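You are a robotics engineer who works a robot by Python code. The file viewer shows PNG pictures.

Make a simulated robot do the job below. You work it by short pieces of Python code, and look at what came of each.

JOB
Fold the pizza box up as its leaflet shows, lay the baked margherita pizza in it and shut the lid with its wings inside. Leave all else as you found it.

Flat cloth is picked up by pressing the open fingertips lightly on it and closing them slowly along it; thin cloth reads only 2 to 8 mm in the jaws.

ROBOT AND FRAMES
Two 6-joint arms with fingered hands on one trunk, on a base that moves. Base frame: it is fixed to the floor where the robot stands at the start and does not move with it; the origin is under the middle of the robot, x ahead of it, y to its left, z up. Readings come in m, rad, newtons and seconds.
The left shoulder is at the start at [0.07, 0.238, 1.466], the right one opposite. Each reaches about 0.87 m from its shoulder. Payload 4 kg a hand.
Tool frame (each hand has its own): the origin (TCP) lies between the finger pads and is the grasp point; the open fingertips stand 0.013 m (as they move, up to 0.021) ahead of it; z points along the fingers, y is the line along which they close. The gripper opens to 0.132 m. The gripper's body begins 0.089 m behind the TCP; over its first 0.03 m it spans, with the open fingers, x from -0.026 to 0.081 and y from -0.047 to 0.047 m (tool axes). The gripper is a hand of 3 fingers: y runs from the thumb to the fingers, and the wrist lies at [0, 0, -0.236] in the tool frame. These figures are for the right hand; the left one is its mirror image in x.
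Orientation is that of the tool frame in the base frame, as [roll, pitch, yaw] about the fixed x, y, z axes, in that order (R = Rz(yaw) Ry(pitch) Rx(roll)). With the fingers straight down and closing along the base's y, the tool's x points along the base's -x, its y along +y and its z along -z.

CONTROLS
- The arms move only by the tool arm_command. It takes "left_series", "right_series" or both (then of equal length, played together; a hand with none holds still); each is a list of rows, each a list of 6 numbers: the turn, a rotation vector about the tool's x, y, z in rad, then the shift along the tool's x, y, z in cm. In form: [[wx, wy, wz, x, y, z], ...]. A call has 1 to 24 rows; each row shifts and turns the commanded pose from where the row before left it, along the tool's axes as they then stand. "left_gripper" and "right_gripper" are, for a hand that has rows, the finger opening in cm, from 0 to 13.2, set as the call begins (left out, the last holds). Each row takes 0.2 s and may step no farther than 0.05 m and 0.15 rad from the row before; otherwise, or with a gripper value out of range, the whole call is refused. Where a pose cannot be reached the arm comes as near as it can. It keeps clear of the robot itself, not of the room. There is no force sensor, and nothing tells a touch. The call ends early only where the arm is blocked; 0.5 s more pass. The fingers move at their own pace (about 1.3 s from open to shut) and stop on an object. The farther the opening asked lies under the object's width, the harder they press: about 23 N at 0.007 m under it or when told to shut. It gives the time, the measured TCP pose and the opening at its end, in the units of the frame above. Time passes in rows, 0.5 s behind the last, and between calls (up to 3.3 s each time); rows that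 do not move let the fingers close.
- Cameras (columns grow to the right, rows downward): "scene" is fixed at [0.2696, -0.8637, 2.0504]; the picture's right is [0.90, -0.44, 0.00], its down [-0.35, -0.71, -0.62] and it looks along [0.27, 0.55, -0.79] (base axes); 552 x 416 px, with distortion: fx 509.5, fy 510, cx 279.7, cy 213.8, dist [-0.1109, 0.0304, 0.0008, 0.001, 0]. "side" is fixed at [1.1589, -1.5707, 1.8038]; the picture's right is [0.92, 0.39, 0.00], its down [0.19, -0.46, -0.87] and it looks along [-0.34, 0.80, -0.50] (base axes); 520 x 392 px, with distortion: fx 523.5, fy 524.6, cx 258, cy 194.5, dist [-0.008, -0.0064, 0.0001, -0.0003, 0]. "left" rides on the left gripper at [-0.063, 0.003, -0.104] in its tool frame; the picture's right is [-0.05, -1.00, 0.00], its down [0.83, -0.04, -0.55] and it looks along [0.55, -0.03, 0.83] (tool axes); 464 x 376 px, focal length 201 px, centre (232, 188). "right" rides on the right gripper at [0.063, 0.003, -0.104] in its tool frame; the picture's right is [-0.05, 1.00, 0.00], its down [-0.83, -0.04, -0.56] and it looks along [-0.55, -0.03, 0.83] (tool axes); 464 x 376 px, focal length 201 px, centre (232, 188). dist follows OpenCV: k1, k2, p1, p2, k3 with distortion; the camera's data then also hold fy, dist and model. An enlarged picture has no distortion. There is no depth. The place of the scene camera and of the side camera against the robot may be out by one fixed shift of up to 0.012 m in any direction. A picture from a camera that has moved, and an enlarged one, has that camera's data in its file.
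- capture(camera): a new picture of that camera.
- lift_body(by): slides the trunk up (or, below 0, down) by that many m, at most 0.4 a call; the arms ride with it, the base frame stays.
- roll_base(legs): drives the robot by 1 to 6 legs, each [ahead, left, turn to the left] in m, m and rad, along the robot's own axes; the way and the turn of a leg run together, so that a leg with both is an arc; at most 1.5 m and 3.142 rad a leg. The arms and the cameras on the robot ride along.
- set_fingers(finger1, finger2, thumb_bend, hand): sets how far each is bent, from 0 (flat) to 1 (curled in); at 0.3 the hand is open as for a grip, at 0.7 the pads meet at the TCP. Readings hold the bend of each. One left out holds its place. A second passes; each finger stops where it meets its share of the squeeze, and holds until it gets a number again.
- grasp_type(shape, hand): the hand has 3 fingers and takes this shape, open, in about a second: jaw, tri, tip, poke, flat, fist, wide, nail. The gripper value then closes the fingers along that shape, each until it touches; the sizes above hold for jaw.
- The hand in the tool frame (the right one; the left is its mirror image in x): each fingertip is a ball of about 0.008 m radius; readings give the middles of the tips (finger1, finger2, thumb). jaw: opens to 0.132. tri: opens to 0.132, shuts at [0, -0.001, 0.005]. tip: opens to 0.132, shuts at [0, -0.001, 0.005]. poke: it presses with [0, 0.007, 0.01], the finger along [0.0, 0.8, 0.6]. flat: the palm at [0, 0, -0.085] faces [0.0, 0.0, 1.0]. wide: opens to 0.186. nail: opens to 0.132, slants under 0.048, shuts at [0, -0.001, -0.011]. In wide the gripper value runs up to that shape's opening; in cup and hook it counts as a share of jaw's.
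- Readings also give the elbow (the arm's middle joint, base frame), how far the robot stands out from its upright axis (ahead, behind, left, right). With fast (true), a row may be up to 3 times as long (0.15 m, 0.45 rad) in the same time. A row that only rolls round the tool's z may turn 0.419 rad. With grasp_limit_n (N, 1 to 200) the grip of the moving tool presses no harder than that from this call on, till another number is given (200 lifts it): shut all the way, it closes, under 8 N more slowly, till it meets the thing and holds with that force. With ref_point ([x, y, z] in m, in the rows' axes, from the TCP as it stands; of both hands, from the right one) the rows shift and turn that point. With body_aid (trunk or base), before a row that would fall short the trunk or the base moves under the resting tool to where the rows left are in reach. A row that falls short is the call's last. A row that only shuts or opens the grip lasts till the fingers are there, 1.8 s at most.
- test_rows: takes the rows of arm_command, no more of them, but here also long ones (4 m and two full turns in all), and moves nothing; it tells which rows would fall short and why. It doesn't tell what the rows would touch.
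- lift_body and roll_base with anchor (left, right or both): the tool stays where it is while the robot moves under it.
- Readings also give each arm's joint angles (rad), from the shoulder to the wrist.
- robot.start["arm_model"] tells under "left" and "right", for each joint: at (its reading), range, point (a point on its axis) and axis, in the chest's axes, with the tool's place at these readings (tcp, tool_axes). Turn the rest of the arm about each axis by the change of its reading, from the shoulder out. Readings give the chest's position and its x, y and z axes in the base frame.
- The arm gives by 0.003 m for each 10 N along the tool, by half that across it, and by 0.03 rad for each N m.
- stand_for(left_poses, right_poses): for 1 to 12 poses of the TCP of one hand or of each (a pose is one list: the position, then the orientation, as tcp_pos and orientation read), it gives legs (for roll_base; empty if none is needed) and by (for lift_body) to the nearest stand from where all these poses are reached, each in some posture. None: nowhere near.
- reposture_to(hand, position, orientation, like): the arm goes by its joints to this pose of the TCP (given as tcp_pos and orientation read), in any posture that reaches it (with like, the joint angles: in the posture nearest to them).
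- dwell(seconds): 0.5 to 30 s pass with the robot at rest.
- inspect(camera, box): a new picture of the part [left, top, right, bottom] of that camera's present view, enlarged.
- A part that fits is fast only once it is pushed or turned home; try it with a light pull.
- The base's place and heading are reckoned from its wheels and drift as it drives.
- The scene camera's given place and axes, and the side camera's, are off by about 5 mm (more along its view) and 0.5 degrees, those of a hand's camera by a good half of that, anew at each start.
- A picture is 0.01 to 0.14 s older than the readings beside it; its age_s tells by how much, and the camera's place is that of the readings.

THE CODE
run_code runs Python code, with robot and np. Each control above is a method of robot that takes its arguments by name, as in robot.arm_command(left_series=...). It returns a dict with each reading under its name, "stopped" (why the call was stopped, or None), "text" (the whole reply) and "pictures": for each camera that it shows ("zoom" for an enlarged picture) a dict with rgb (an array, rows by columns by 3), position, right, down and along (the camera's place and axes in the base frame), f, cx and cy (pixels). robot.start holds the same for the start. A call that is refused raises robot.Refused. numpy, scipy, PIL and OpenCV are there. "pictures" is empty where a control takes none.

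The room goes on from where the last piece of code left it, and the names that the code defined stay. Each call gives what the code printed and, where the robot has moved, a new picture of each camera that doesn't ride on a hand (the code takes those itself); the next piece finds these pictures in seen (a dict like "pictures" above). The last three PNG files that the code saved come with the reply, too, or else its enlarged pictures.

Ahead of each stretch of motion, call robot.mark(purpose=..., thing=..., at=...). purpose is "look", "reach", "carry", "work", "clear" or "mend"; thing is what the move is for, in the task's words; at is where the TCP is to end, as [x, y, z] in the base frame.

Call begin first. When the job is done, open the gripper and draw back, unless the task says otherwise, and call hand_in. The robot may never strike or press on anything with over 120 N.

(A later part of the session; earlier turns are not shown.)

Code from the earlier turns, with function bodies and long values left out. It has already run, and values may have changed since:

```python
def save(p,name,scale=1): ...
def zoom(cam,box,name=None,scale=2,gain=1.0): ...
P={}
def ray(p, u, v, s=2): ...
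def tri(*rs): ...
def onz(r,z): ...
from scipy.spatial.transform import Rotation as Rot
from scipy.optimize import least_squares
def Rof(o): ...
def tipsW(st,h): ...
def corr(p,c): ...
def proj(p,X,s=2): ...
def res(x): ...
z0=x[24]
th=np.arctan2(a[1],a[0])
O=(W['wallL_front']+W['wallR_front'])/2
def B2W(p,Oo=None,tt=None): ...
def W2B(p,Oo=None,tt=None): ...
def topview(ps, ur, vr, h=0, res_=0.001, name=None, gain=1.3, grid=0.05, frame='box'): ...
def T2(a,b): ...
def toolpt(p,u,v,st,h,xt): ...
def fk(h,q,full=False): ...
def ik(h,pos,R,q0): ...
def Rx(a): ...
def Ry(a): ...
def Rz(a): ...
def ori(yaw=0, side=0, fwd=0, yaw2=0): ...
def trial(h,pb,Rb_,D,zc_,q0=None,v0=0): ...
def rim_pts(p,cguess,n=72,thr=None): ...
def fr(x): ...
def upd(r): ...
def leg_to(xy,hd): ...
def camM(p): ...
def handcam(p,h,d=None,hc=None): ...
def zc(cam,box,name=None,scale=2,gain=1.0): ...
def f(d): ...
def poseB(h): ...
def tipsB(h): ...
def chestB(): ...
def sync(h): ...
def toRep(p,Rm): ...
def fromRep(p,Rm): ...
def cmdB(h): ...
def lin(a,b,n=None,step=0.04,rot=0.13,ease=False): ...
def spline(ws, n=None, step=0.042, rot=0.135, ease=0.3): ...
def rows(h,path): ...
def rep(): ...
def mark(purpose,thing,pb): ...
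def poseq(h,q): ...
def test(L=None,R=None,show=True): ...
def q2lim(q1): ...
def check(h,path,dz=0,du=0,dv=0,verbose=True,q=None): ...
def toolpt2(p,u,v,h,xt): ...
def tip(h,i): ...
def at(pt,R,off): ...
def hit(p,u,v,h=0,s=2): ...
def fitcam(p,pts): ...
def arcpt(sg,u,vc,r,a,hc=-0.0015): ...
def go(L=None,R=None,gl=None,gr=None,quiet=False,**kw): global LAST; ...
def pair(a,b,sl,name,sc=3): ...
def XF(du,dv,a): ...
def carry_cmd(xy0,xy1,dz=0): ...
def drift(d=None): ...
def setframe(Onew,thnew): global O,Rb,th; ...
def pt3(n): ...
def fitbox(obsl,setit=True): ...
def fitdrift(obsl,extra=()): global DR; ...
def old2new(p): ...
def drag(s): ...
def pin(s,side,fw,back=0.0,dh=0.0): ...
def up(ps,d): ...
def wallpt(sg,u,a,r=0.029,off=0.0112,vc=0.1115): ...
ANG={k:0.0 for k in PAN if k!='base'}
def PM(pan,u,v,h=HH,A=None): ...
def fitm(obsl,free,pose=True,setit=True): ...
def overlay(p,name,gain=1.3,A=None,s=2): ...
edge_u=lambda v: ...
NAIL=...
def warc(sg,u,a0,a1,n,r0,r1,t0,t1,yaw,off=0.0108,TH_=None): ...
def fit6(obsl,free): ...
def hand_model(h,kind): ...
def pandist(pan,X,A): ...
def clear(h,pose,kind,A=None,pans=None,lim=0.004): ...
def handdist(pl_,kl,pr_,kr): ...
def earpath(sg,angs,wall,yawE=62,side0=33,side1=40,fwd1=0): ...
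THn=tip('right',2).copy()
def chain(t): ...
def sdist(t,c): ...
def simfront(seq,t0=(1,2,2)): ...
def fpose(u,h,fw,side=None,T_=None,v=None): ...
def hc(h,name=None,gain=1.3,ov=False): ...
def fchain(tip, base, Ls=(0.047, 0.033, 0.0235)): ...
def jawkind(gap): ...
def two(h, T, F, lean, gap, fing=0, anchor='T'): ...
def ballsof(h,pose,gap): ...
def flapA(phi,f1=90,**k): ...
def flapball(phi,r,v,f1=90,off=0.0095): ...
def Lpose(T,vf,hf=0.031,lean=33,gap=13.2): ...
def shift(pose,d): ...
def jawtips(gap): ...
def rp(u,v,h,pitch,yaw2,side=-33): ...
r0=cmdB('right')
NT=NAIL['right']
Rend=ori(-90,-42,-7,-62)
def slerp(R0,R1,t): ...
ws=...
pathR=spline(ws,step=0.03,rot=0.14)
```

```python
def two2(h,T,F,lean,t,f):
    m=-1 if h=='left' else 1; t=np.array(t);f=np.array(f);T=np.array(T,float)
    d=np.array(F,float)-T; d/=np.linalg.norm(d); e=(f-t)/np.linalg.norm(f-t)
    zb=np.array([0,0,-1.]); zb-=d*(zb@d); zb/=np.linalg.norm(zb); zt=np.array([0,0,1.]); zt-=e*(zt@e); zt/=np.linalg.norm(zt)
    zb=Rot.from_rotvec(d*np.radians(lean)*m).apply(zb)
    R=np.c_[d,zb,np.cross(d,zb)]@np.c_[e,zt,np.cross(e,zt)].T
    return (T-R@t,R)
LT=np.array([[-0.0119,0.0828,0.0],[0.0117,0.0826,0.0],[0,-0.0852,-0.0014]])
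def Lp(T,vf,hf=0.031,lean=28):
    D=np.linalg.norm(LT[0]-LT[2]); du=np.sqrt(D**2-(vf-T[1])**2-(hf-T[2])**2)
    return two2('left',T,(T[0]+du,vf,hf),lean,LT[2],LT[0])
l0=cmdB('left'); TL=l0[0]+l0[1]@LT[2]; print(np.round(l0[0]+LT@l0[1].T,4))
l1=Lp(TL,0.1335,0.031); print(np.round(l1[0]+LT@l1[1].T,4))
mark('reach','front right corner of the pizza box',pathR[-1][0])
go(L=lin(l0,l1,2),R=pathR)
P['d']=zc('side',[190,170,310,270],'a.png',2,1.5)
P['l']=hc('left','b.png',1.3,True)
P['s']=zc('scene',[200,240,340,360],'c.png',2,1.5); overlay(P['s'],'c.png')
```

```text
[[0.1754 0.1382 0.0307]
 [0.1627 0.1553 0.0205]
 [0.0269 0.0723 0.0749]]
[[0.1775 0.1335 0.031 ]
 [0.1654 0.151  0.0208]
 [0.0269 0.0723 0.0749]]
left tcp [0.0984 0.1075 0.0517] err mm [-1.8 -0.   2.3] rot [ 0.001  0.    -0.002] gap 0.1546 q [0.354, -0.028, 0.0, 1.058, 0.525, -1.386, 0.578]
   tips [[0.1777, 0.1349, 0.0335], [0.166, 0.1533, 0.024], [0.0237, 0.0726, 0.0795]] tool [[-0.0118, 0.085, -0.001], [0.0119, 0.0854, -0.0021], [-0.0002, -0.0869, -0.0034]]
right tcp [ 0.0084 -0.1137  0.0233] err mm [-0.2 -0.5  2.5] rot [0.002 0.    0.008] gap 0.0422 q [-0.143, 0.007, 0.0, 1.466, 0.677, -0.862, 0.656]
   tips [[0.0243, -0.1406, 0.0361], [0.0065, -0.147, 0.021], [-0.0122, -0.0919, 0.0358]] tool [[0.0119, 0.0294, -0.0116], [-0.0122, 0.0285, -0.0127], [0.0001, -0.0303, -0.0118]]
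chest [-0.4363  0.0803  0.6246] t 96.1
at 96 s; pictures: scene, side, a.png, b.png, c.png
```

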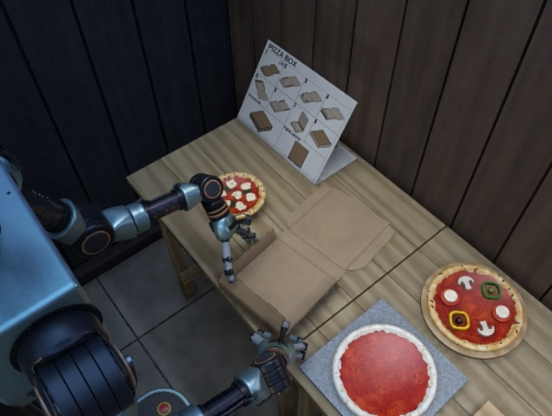

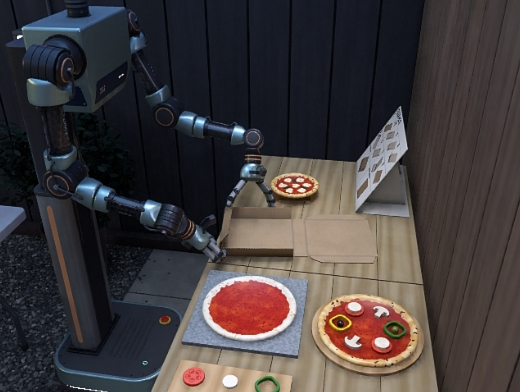

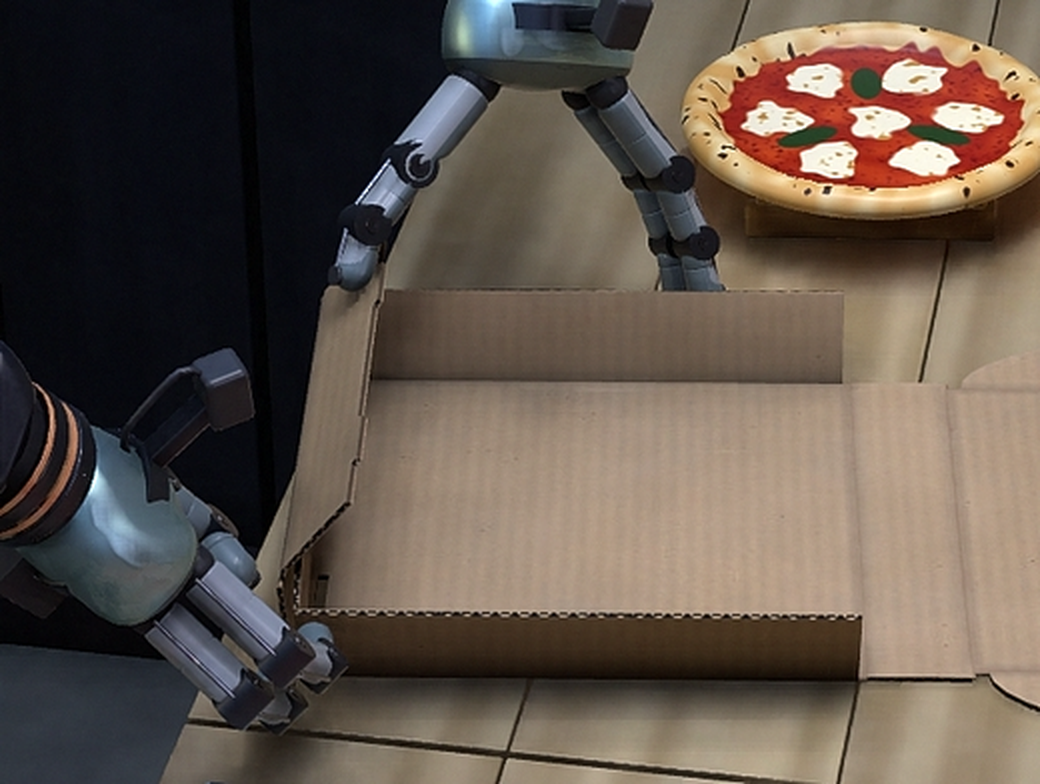

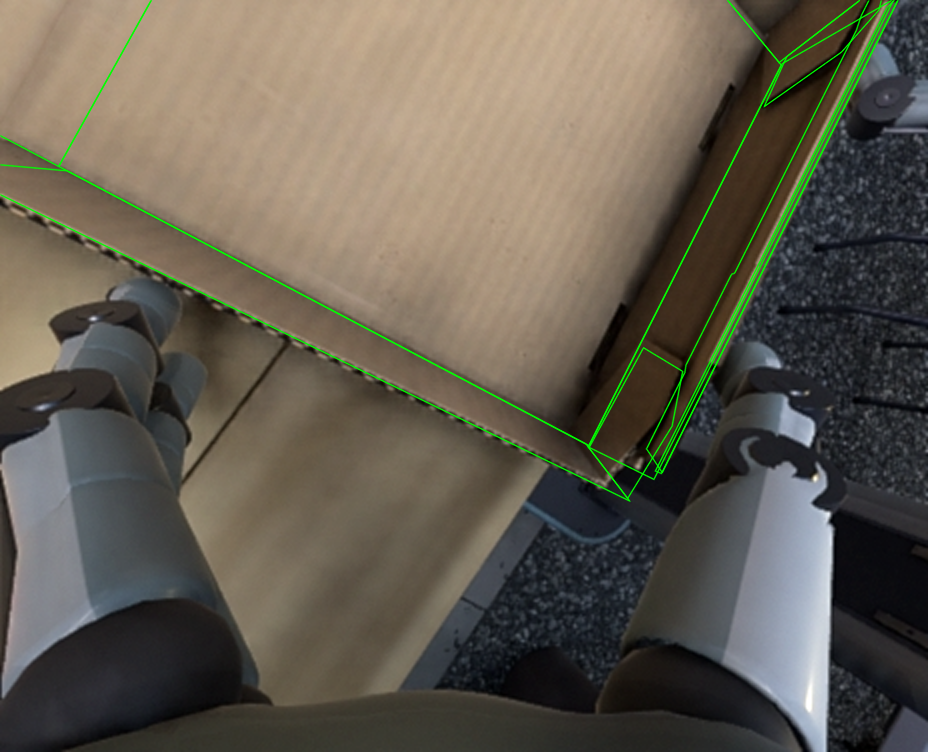

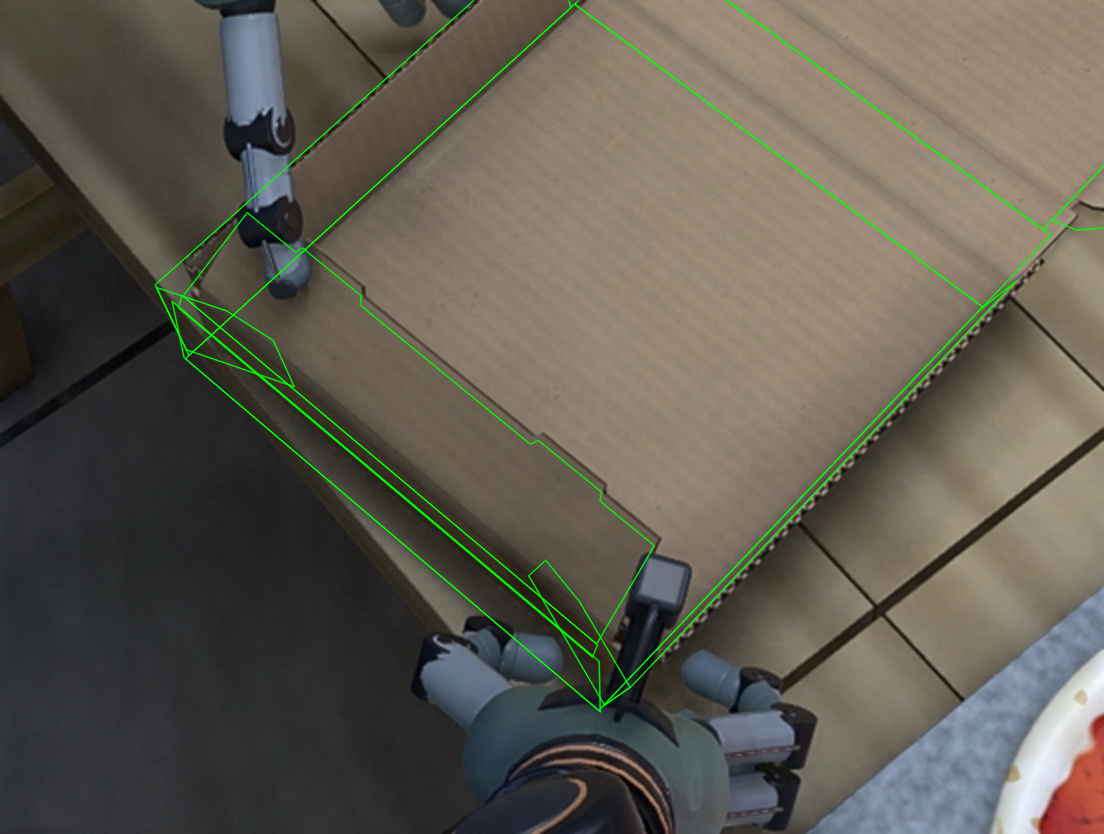

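```python
P['r']=hc('right','b.png',1.5)
ANG.update(f1=80,f2=26,f3=30,eR=88,eL=88)
def fitm2(obsl,free,prior,pose=True):
    def unpack(x):
        A=dict(ANG); A.update(zip(free,x[3:])); return A
    def f(x):
        A=unpack(x); r=[]
        for p,m,u,v in obsl:
            X=pt3(m) if isinstance(m,str) else PM(*m,A=A)
            r+=list(proj(p,B2W(X,np.r_[x[:2],z0],x[2]))-[u,v])
        w=1 if pose else 1e4
        return np.r_[r,w*(x[:2]-O[:2])/0.02,w*(x[2]-th)/0.1,prior(A)]
    s=least_squares(f,np.r_[O[:2],th,[ANG[k] for k in free]],x_scale=[0.001,0.001,0.005]+[1]*len(free))
    print('box moved',W2B(np.r_[s.x[:2],z0]),'%.2f'%np.degrees(s.x[2]-th),{k:round(float(a),1) for k,a in zip(free,s.x[3:])},'res',np.round(s.fun[:2*len(obsl)],1))
    setframe(np.r_[s.x[:2],z0],s.x[2]); ANG.update(unpack(s.x))
pri=lambda A:[(A['f2']-A['f3'])/4]
fitm2([(P['d'],('wR',0.2267,-0.1542),861,618),(P['d'],('wR',0,-0.1542),296,611),(P['d'],('wL',0.2267,0.1542),843,292),(P['d'],('bk',0.274,-0.1115),974,678),(P['d'],('bk',0.274,0.1115),946,385),
  (P['d'],('f3',-0.0935,-0.1056),352,503),(P['d'],('f1',-0.0467,-0.1123),280,583),(P['s'],('f3',-0.0935,-0.1056),660,539),(P['s'],('wL',0,0.1542),186,263),(P['s'],('f3',-0.0965,0.046),364,287),
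  (P['s'],('wR',0.2267,-0.1542),1042,260),(P['l'],('wL',0,0.1542),606,485)],['f1','f2','f3','wR','wL'],pri)
overlay(P['d'],'a.png',1.5); overlay(P['r'],'b.png',1.5); overlay(P['l'],'c.png')
rep(); print('leaf',W2B(np.array((0.831,0.049,z0))))
```

```text
box moved [ 0.0141 -0.002   0.    ] -0.12 {'f1': 82.6, 'f2': 24.3, 'f3': 26.1, 'wR': 70.7, 'wL': 71.8} res [ 1.5 -0.7 -0.6  0.8  0.2  0.8  1.   1.1  0.2  0.4  0.  -0.6 -1.4  1.2 -0.4 -1.4 -1.6  0.5  0.2 -0.6 -0.8  0.5  0.1 -0.9]
left tcp [0.0841 0.1096 0.0517] err mm [-1.8 -0.   2.3] rot [ 0.001  0.    -0.002] gap 0.1546 q [0.354, -0.028, 0.0, 1.058, 0.525, -1.386, 0.578]
   tips [[0.1633, 0.1372, 0.0335], [0.1517, 0.1556, 0.024], [0.0095, 0.0746, 0.0795]] tool [[-0.0118, 0.085, -0.001], [0.0119, 0.0854, -0.0021], [-0.0002, -0.0869, -0.0034]]
right tcp [-0.0054 -0.1117  0.0233] err mm [-0.2 -0.5  2.5] rot [0.002 0.    0.008] gap 0.0422 q [-0.143, 0.007, 0.0, 1.466, 0.677, -0.862, 0.656]
   tips [[0.0105, -0.1386, 0.0361], [-0.0072, -0.145, 0.021], [-0.0261, -0.09, 0.0358]] tool [[0.0119, 0.0294, -0.0116], [-0.0122, 0.0285, -0.0127], [0.0001, -0.0303, -0.0118]]
chest [-0.4505  0.0814  0.6246] t 96.1
leaf [0.4623 0.1593 0.    ]
at 96 s; pictures: a.png, b.png, c.png
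```

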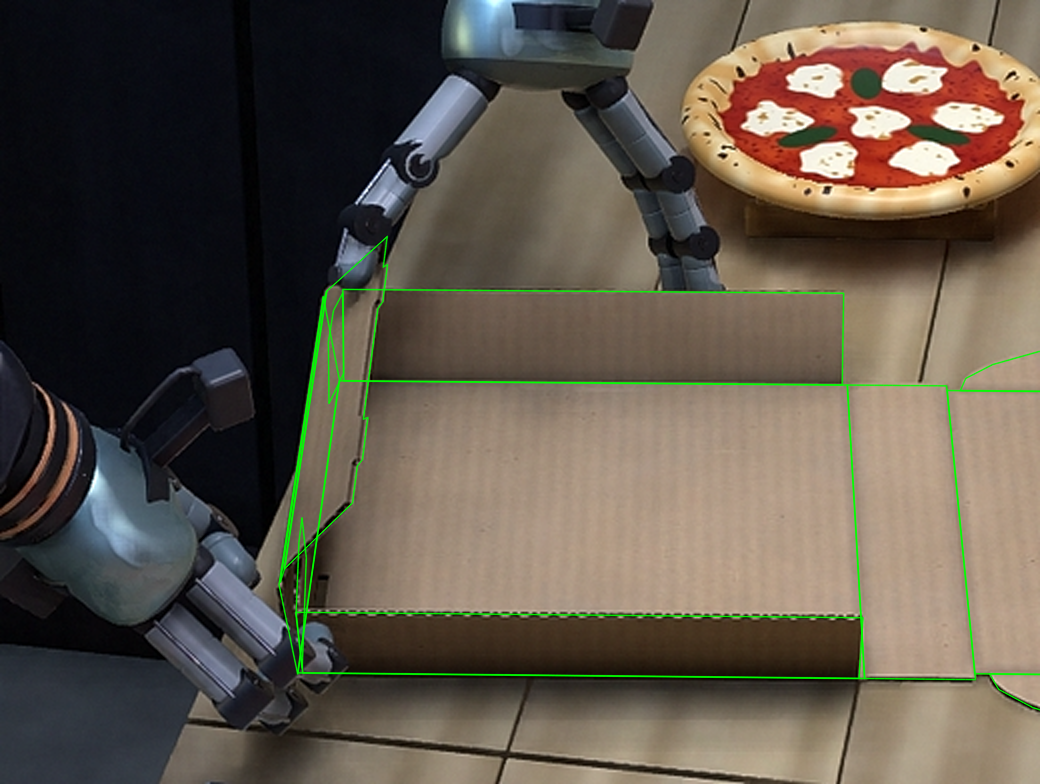

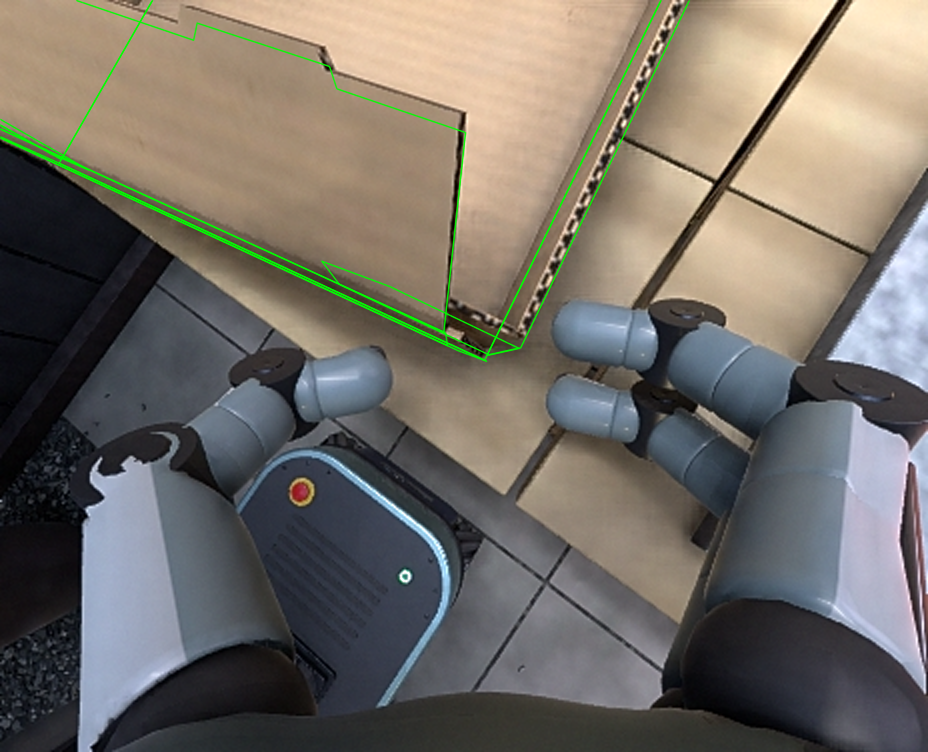

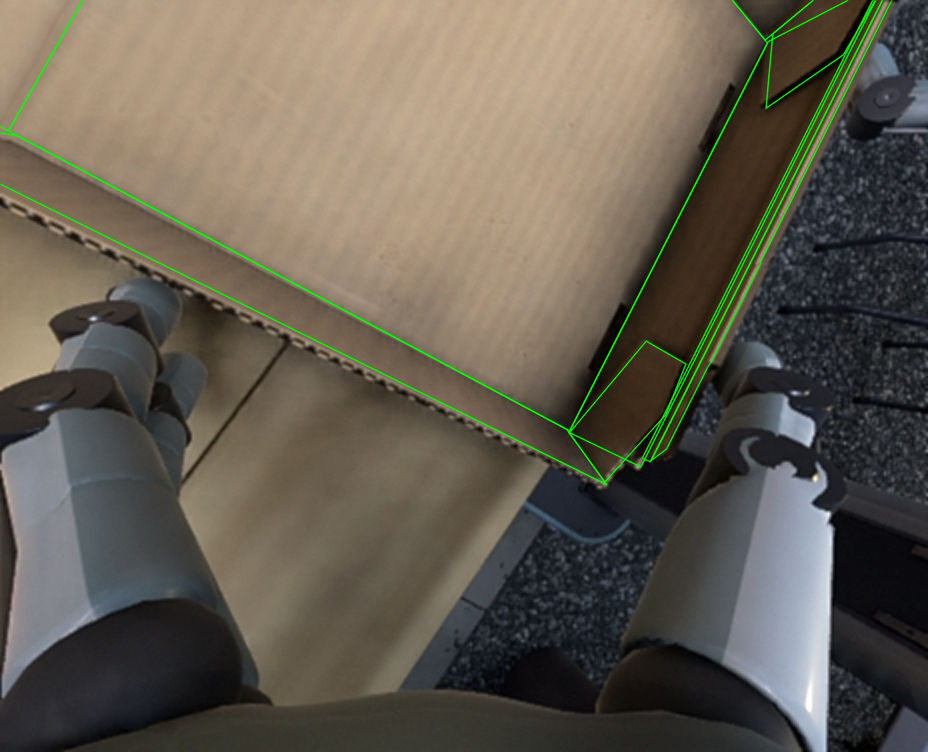

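```python
LT=np.array([[-0.0119,0.085,-0.001],[0.0119,0.0853,-0.002],[0,-0.0868,-0.003]])
RT=np.array([[0.0119,0.0288,-0.0116],[-0.0122,0.0285,-0.012],[0.0001,-0.030,-0.0118]])
RO=np.array([0.003,0.0015,-0.0025])   # where the right hand's camera sees the box, and the arm's standing error
LO=np.array([0.0015,0.001,-0.002])
def Rp(T,vf,hf=0.031,lean=42):
    T=np.array(T,float); D=np.linalg.norm(RT[0]-RT[2]); du=np.sqrt(D**2-(vf-T[1])**2-(hf-T[2])**2)
    return shift(two2('right',T,(T[0]+du,vf,hf),lean,RT[2],RT[0]),RO)
VT=0.0735
pathL=spline([cmdB('left'),shift(Lp((0.018,VT,0.0745),0.136),LO),shift(Lp((0.028,VT,0.068),0.1355),LO)],n=4)
pathR=lin(cmdB('right'),Rp((-0.0135,-0.088,0.033),-0.134),n=4)
print(np.round(pathR[-1][0]+RT@pathR[-1][1].T,4),np.round(pathL[-1][0]+LT@pathL[-1][1].T,4))
mark('work','inner flap of the front wall',pathL[-1][0])
go(L=pathL,R=pathR)
def look3():
    P['d']=zc('side',[190,170,310,270],'a.png',2,1.5)
    P['l']=hc('left','b.png',1.4); P['r']=hc('right','c.png',1.3)
    P['s']=zc('scene',[200,240,340,360],None)
look3()
```

```text
[[ 0.0279 -0.1325  0.0285]
 [ 0.0107 -0.1396  0.0132]
 [-0.0105 -0.0865  0.0305]] [[0.1859 0.1365 0.029 ]
 [0.1747 0.1551 0.0192]
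 [0.0295 0.0745 0.066 ]]
left tcp [0.1041 0.1081 0.0472] err mm [-1.5 -1.3  4.3] rot [-0.009  0.006 -0.004] gap 0.1548 q [0.412, -0.028, 0.0, 0.956, 0.518, -1.319, 0.529]
   tips [[0.1843, 0.1349, 0.0325], [0.1733, 0.1535, 0.0228], [0.0298, 0.0738, 0.0705]] tool [[-0.0118, 0.085, -0.001], [0.0119, 0.0854, -0.0021], [-0.0005, -0.0851, -0.0025]]
right tcp [ 0.0086 -0.1061  0.0177] err mm [-2.1  0.5  0.9] rot [ 0.003 -0.004 -0.   ] gap 0.0422 q [-0.059, 0.016, 0.0, 1.372, 0.721, -0.915, 0.618]
   tips [[0.0261, -0.1326, 0.0293], [0.0083, -0.1395, 0.0145], [-0.0128, -0.0858, 0.0314]] tool [[0.0119, 0.0294, -0.0116], [-0.0122, 0.0285, -0.0127], [0.0001, -0.0303, -0.0118]]
chest [-0.4505  0.0813  0.6246] t 97.7
at 98 s; pictures: scene, side, a.png, b.png, c.png
```

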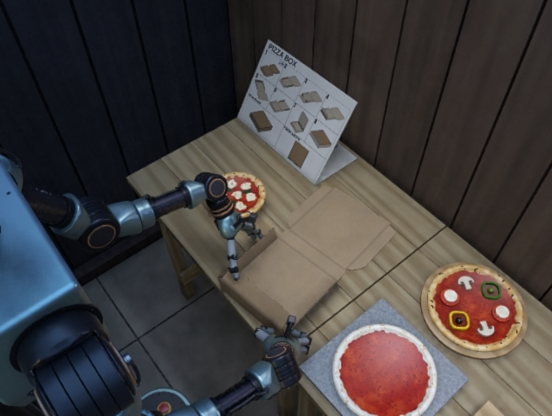

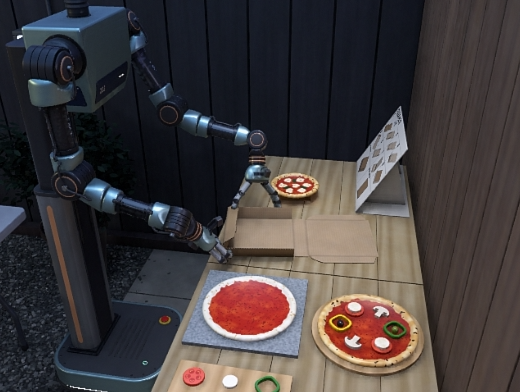

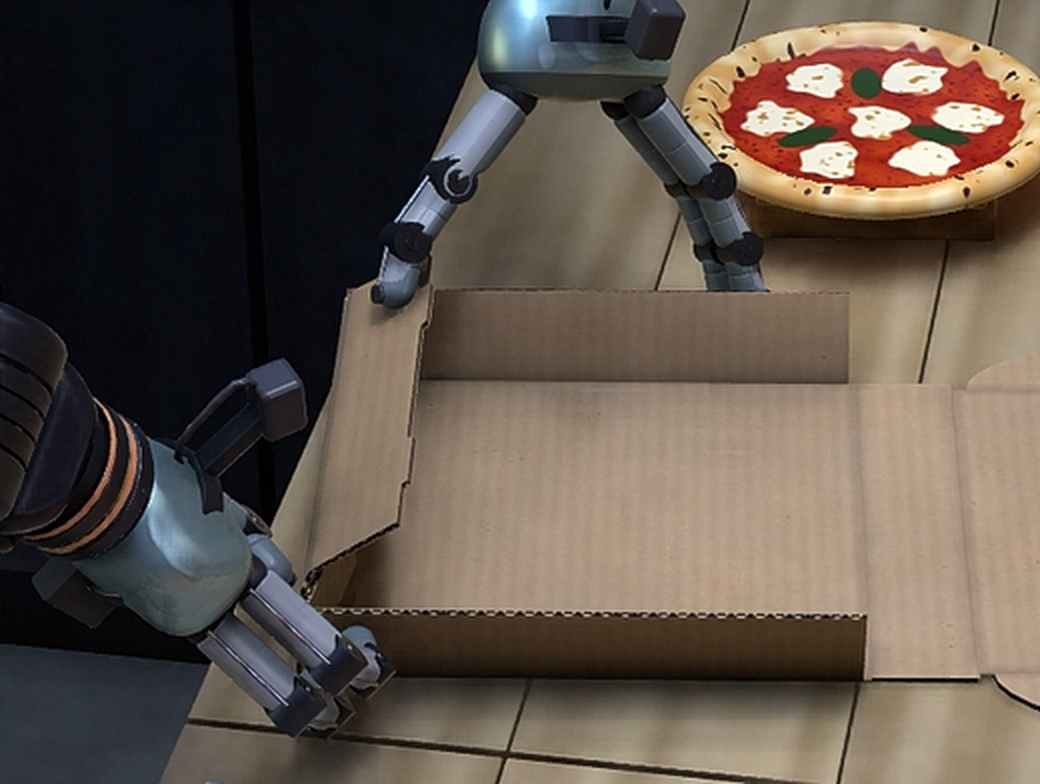

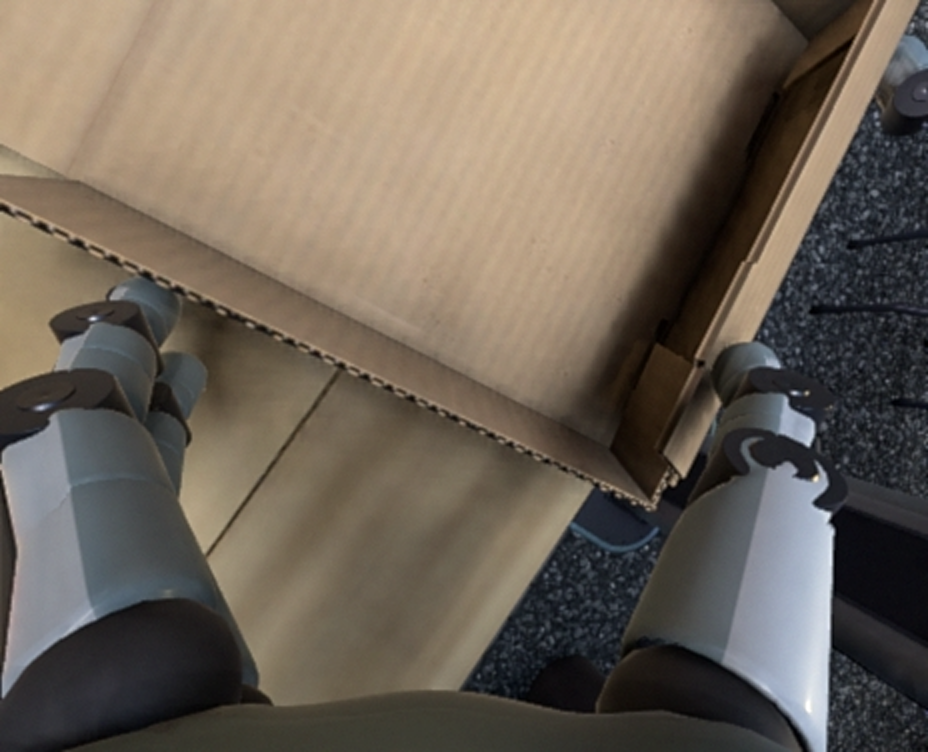

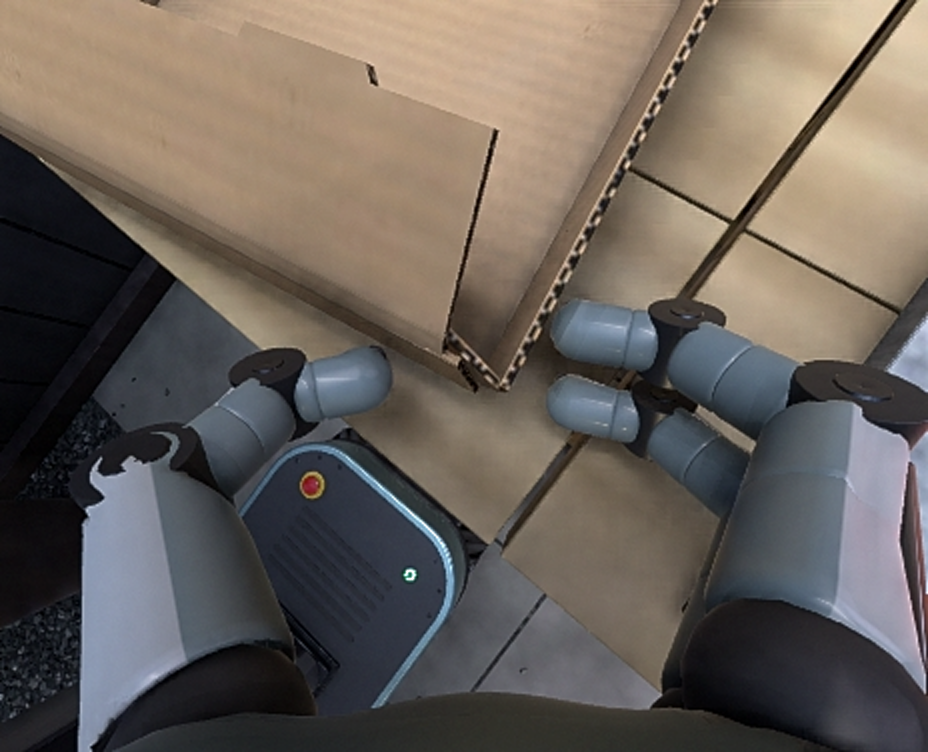

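```python
ANG.update(f1=89,f2=30,f3=32,eR=105,eL=103)
fitm2([(P['d'],('wR',0.2267,-0.1542),866,618),(P['d'],('wL',0.2267,0.1542),849,293),(P['d'],('bk',0.274,-0.1115),979,679),(P['d'],('bk',0.274,0.1115),951,385),
  (P['d'],('f3',-0.0935,-0.1056),400,526),(P['d'],('wL',0,0.1542),347,290),(P['d'],('f3',-0.0965,-0.046),414,438),(P['d'],('f1',-0.0467,-0.1123),304,582),(P['l'],('wL',0,0.1542),651,507),(P['l'],('eL',-0.0553,0.115),654,344),(P['l'],('eR',-0.0553,-0.115),784,87)],['f1','f2','f3','wR','wL','eL','eR'],pri)
def handoff(p,obs):
    s=least_squares(lambda x:np.r_[np.concatenate([proj(p,B2W(PM(*m)+x))-[u,v] for m,u,v in obs]),x/0.004],np.zeros(3),x_scale=0.001); print('offset',np.round(s.x*1000,1),np.round(s.fun[:-3],1)); return s.x
handoff(P['r'],[(('f3',-0.0935,-0.1056),496,129),(('wR',0,-0.1542),504,388),(('f3',-0.0965,-0.0775),371,65),(('f3',-0.0965,-0.046),244,23),(('f1',-0.0467,-0.1123),452,361)])
overlay(P['r'],'b.png',1.3); overlay(P['l'],'c.png',1.4); rep()
```

```text
box moved [ 0.0025 -0.0004  0.    ] -0.18 {'f1': 92.7, 'f2': 28.1, 'f3': 28.9, 'wR': 71.5, 'wL': 71.9, 'eL': 110.1, 'eR': 110.5} res [ 1.7 -0.4  0.6  1.1  1.4  2.   1.5  1.9 -0.4 -2.1  1.5 -0.5  1.3  1.4 -0.9  2.3  5.6  4.1 -0.4  2.3  0.1 -0.1]
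offset [2.7 1.6 2.9] [-2.1  0.2 -2.8  2.7 -0.3 -1.3  5.7 -2.6 -0.4  1.7]
left tcp [0.1013 0.1088 0.0472] err mm [-1.5 -1.3  4.3] rot [-0.009  0.006 -0.004] gap 0.1548 q [0.412, -0.028, 0.0, 0.956, 0.518, -1.319, 0.529]
   tips [[0.1815, 0.1358, 0.0325], [0.1703, 0.1544, 0.0228], [0.0271, 0.0743, 0.0705]] tool [[-0.0118, 0.085, -0.001], [0.0119, 0.0854, -0.0021], [-0.0005, -0.0851, -0.0025]]
right tcp [ 0.0064 -0.1057  0.0177] err mm [-2.1  0.4  0.9] rot [ 0.003 -0.004 -0.   ] gap 0.0422 q [-0.059, 0.016, 0.0, 1.372, 0.721, -0.915, 0.618]
   tips [[0.024, -0.1321, 0.0293], [0.0062, -0.1391, 0.0145], [-0.015, -0.0855, 0.0314]] tool [[0.0119, 0.0294, -0.0116], [-0.0122, 0.0285, -0.0127], [0.0001, -0.0303, -0.0118]]
chest [-0.4532  0.0803  0.6246] t 97.7
at 98 s; pictures: b.png, c.png
```

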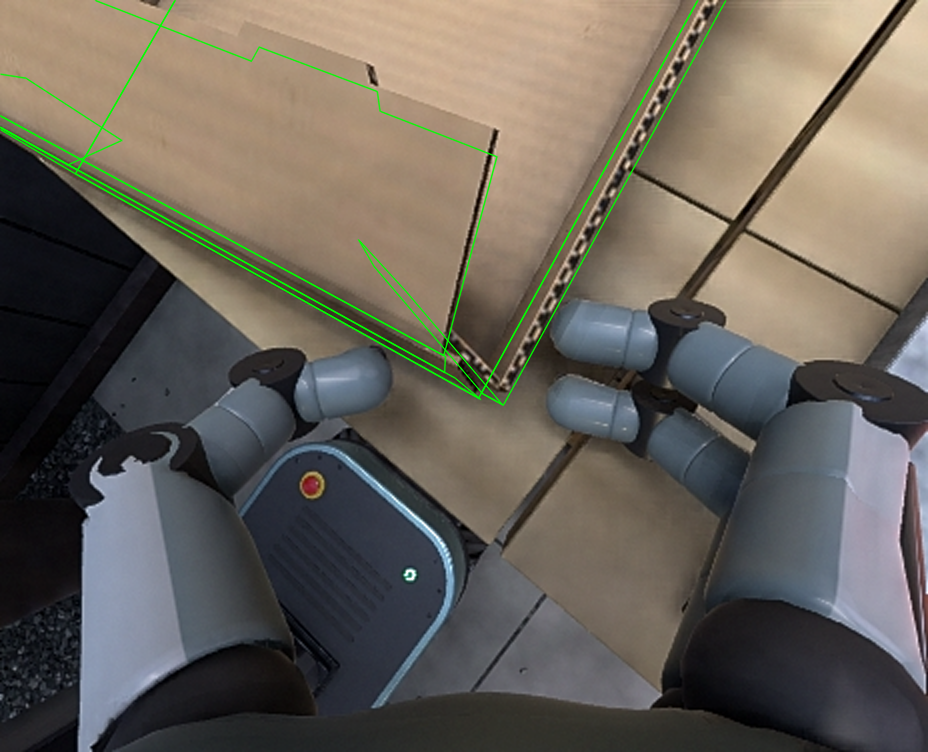

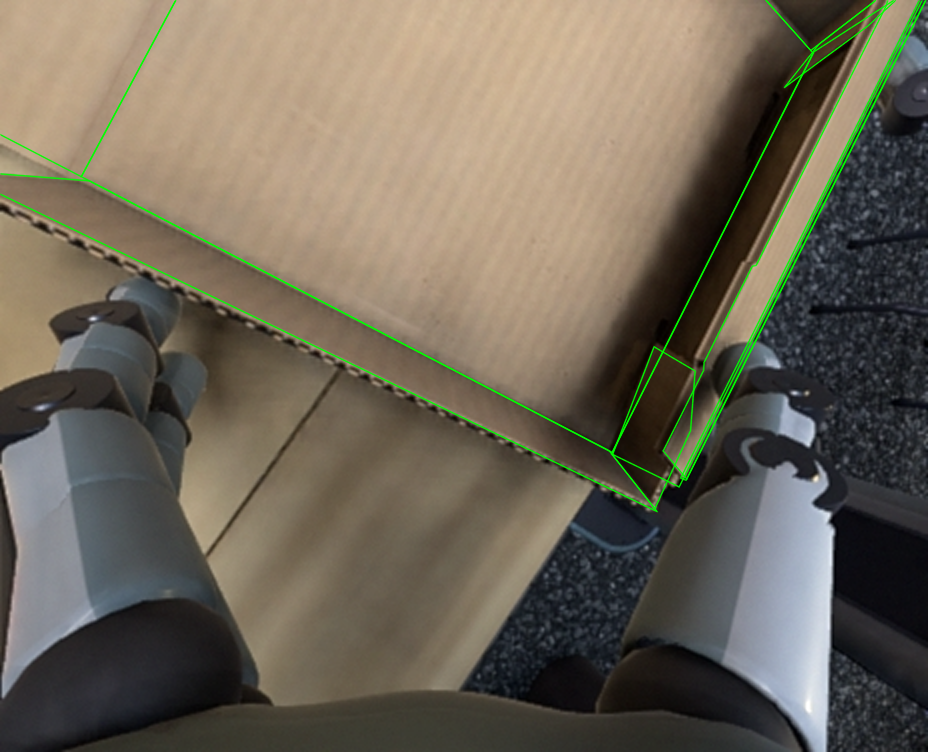

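```python
RO=np.array([0.0045,0.0012,0.0015])
VT=0.0735
pathL=lin(cmdB('left'),shift(Lp((0.0215,VT,0.069),0.120,0.032),LO),n=4)
pathR=lin(cmdB('right'),Rp((-0.0145,-0.074,0.033),-0.118),n=4)
print(np.round(pathR[-1][0]+RT@pathR[-1][1].T,4),np.round(pathL[-1][0]+LT@pathL[-1][1].T,4))
mark('work','side walls, held upright',pathL[-1][0])
go(L=pathL,R=pathR)
look3()
```

```text
[[ 0.0307 -0.1168  0.0325]
 [ 0.0139 -0.1248  0.0172]
 [-0.01   -0.0728  0.0345]] [[0.1846 0.121  0.03  ]
 [0.1753 0.1406 0.0202]
 [0.023  0.0745 0.067 ]]
left tcp [0.1005 0.1016 0.0479] err mm [-1.6 -0.2  4. ] rot [-0.004  0.006  0.004] gap 0.1555 q [0.466, -0.038, 0.0, 0.88, 0.508, -1.342, 0.445]
   tips [[0.1866, 0.1232, 0.0348], [0.1735, 0.1407, 0.0237], [0.0224, 0.0735, 0.0702]] tool [[-0.0124, 0.0888, -0.0034], [0.0119, 0.0854, -0.0021], [-0.0002, -0.0859, -0.0015]]
right tcp [ 0.01   -0.0929  0.0206] err mm [-2.2 -1.1 -0.2] rot [ 0.004  0.002 -0.001] gap 0.0432 q [-0.042, -0.007, 0.0, 1.367, 0.7, -0.953, 0.593]
   tips [[0.031, -0.1185, 0.0308], [0.0113, -0.1262, 0.0174], [-0.0123, -0.0737, 0.0345]] tool [[0.0125, 0.0309, -0.0097], [-0.0122, 0.0285, -0.0127], [0.0001, -0.0303, -0.0118]]
chest [-0.453   0.0802  0.6246] t 99.0
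at 99 s; pictures: scene, side, a.png, b.png, c.png
```

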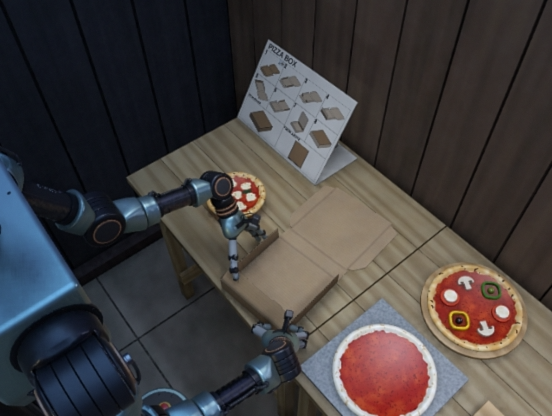

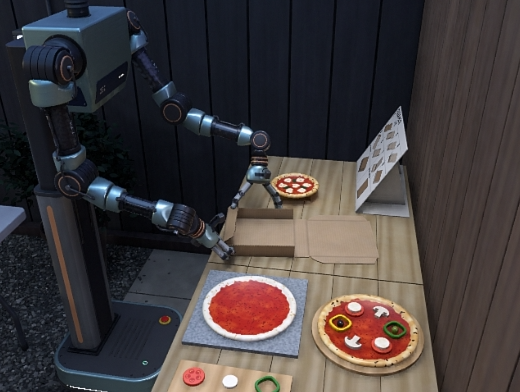

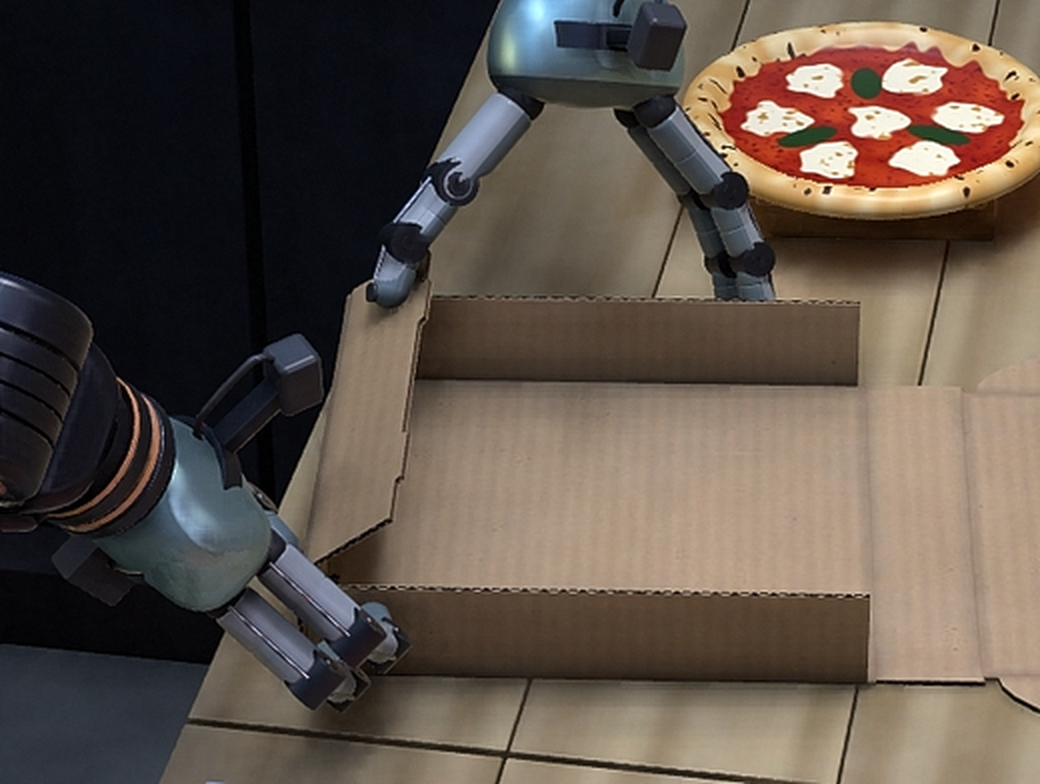

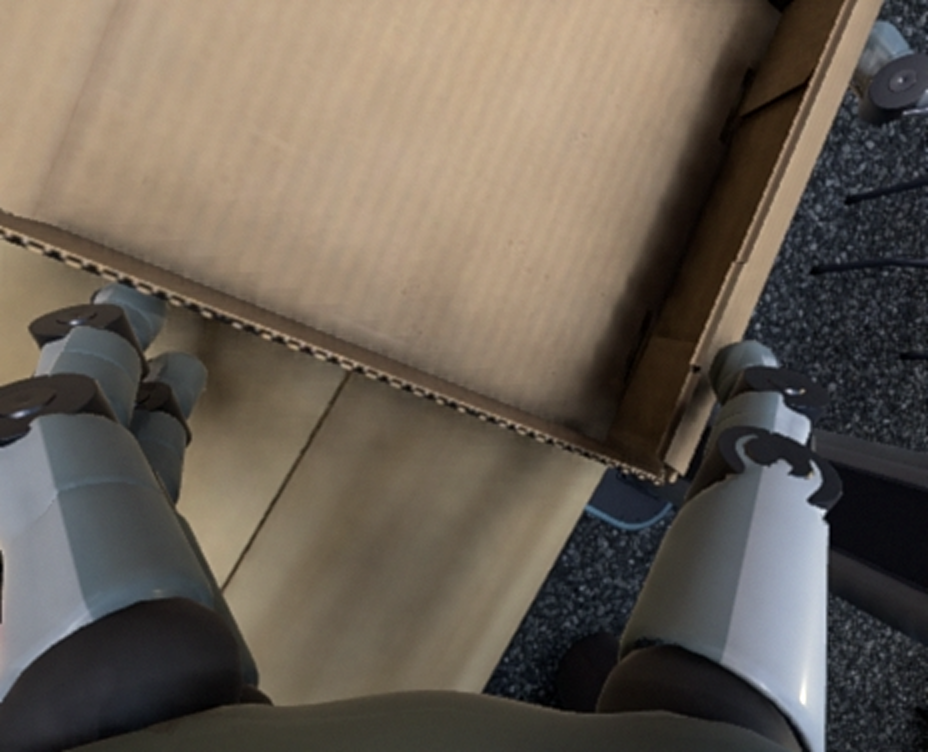

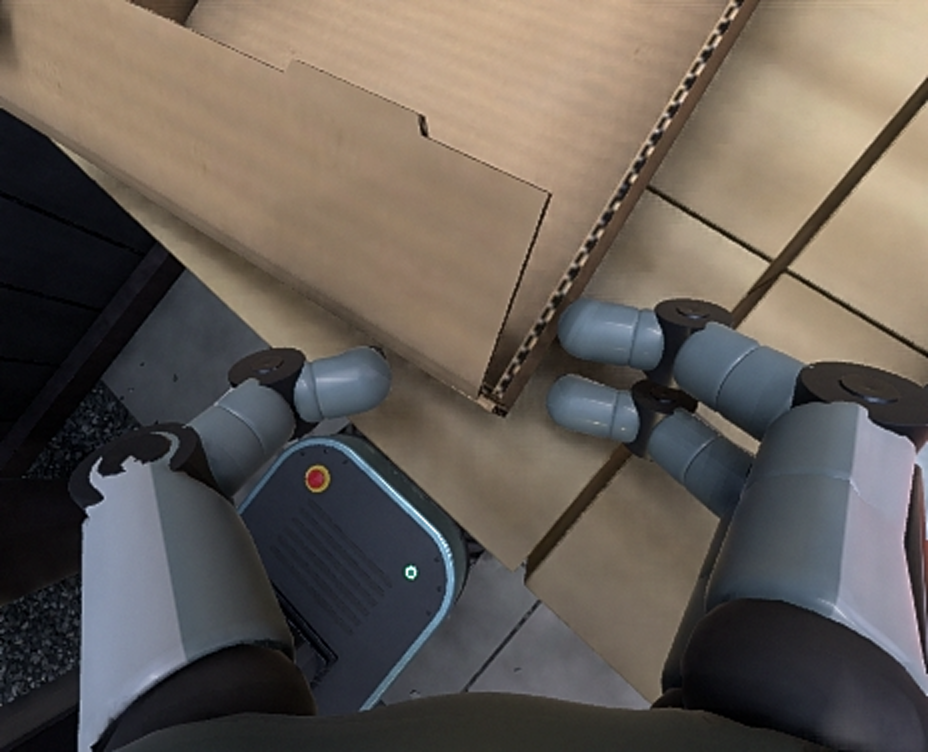

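```python
ANG.update(f1=87,f2=30,f3=32,eR=92,eL=92,wR=89,wL=87)
fitm2([(P['d'],('wR',0.2267,-0.1542),868,595),(P['d'],('wL',0.2267,0.1542),860,302),(P['d'],('bk',0.274,-0.1115),983,683),(P['d'],('bk',0.274,0.1115),961,387),(P['d'],('wL',0.2267,0.1115),857,386),(P['d'],('wR',0.2267,-0.1115),866,682),
  (P['d'],('f3',-0.0935,-0.1056),392,519),(P['d'],('f3',-0.0965,-0.046),407,432),(P['d'],('f3',-0.052,0.1085),348,295),(P['l'],('wL',0,0.1542),664,480),(P['l'],('eL',-0.0553,0.115),649,335),(P['l'],('eR',-0.0553,-0.115),741,117)],['f1','f2','f3','wR','wL','eL','eR'],pri)
handoff(P['r'],[(('f3',-0.0935,-0.1056),550,194),(('wR',0,-0.1542),497,396),(('f3',-0.0965,-0.0775),422,115),(('f3',-0.0965,-0.046),295,60)])
overlay(P['r'],'b.png',1.3); overlay(P['l'],'c.png',1.4); rep()
P['l2']=zc('left',[290,0,464,260],'a.png',2,2.5)
```

```text
box moved [0.0026 0.001  0.    ] -0.56 {'f1': 87.2, 'f2': 30.8, 'f3': 29.0, 'wR': 90.3, 'wL': 85.9, 'eL': 96.6, 'eR': 92.9} res [ 2.5 -0.1 -1.4  1.5  1.2  0.5 -0.2  2.  -0.8  1.4  1.5 -0.5 -2.4 -0.2 -0.2  2.3  2.9 -4.4  3.1  2.2 -0.2  0.5  0.  -0. ]
offset [2.8 0.8 3.3] [ 0.5  1.6 -2.  -0.6  0.3  0.4  0.8 -1.9]
left tcp [0.0969 0.1016 0.0479] err mm [-1.6 -0.2  4. ] rot [-0.004  0.006  0.004] gap 0.1555 q [0.466, -0.038, 0.0, 0.88, 0.508, -1.342, 0.445]
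   tips [[0.1828, 0.124, 0.0348], [0.1695, 0.1414, 0.0237], [0.0192, 0.0727, 0.0702]] tool [[-0.0124, 0.0888, -0.0034], [0.0119, 0.0854, -0.0021], [-0.0002, -0.0859, -0.0015]]
right tcp [ 0.0083 -0.0938  0.0206] err mm [-2.2 -1.1 -0.2] rot [ 0.004  0.002 -0.001] gap 0.0432 q [-0.042, -0.007, 0.0, 1.367, 0.7, -0.953, 0.593]
   tips [[0.0296, -0.1193, 0.0308], [0.01, -0.1271, 0.0174], [-0.0141, -0.0748, 0.0345]] tool [[0.0125, 0.0309, -0.0097], [-0.0122, 0.0285, -0.0127], [0.0001, -0.0303, -0.0118]]
chest [-0.4563  0.0747  0.6246] t 99.0
at 99 s; pictures: b.png, c.png, a.png
```

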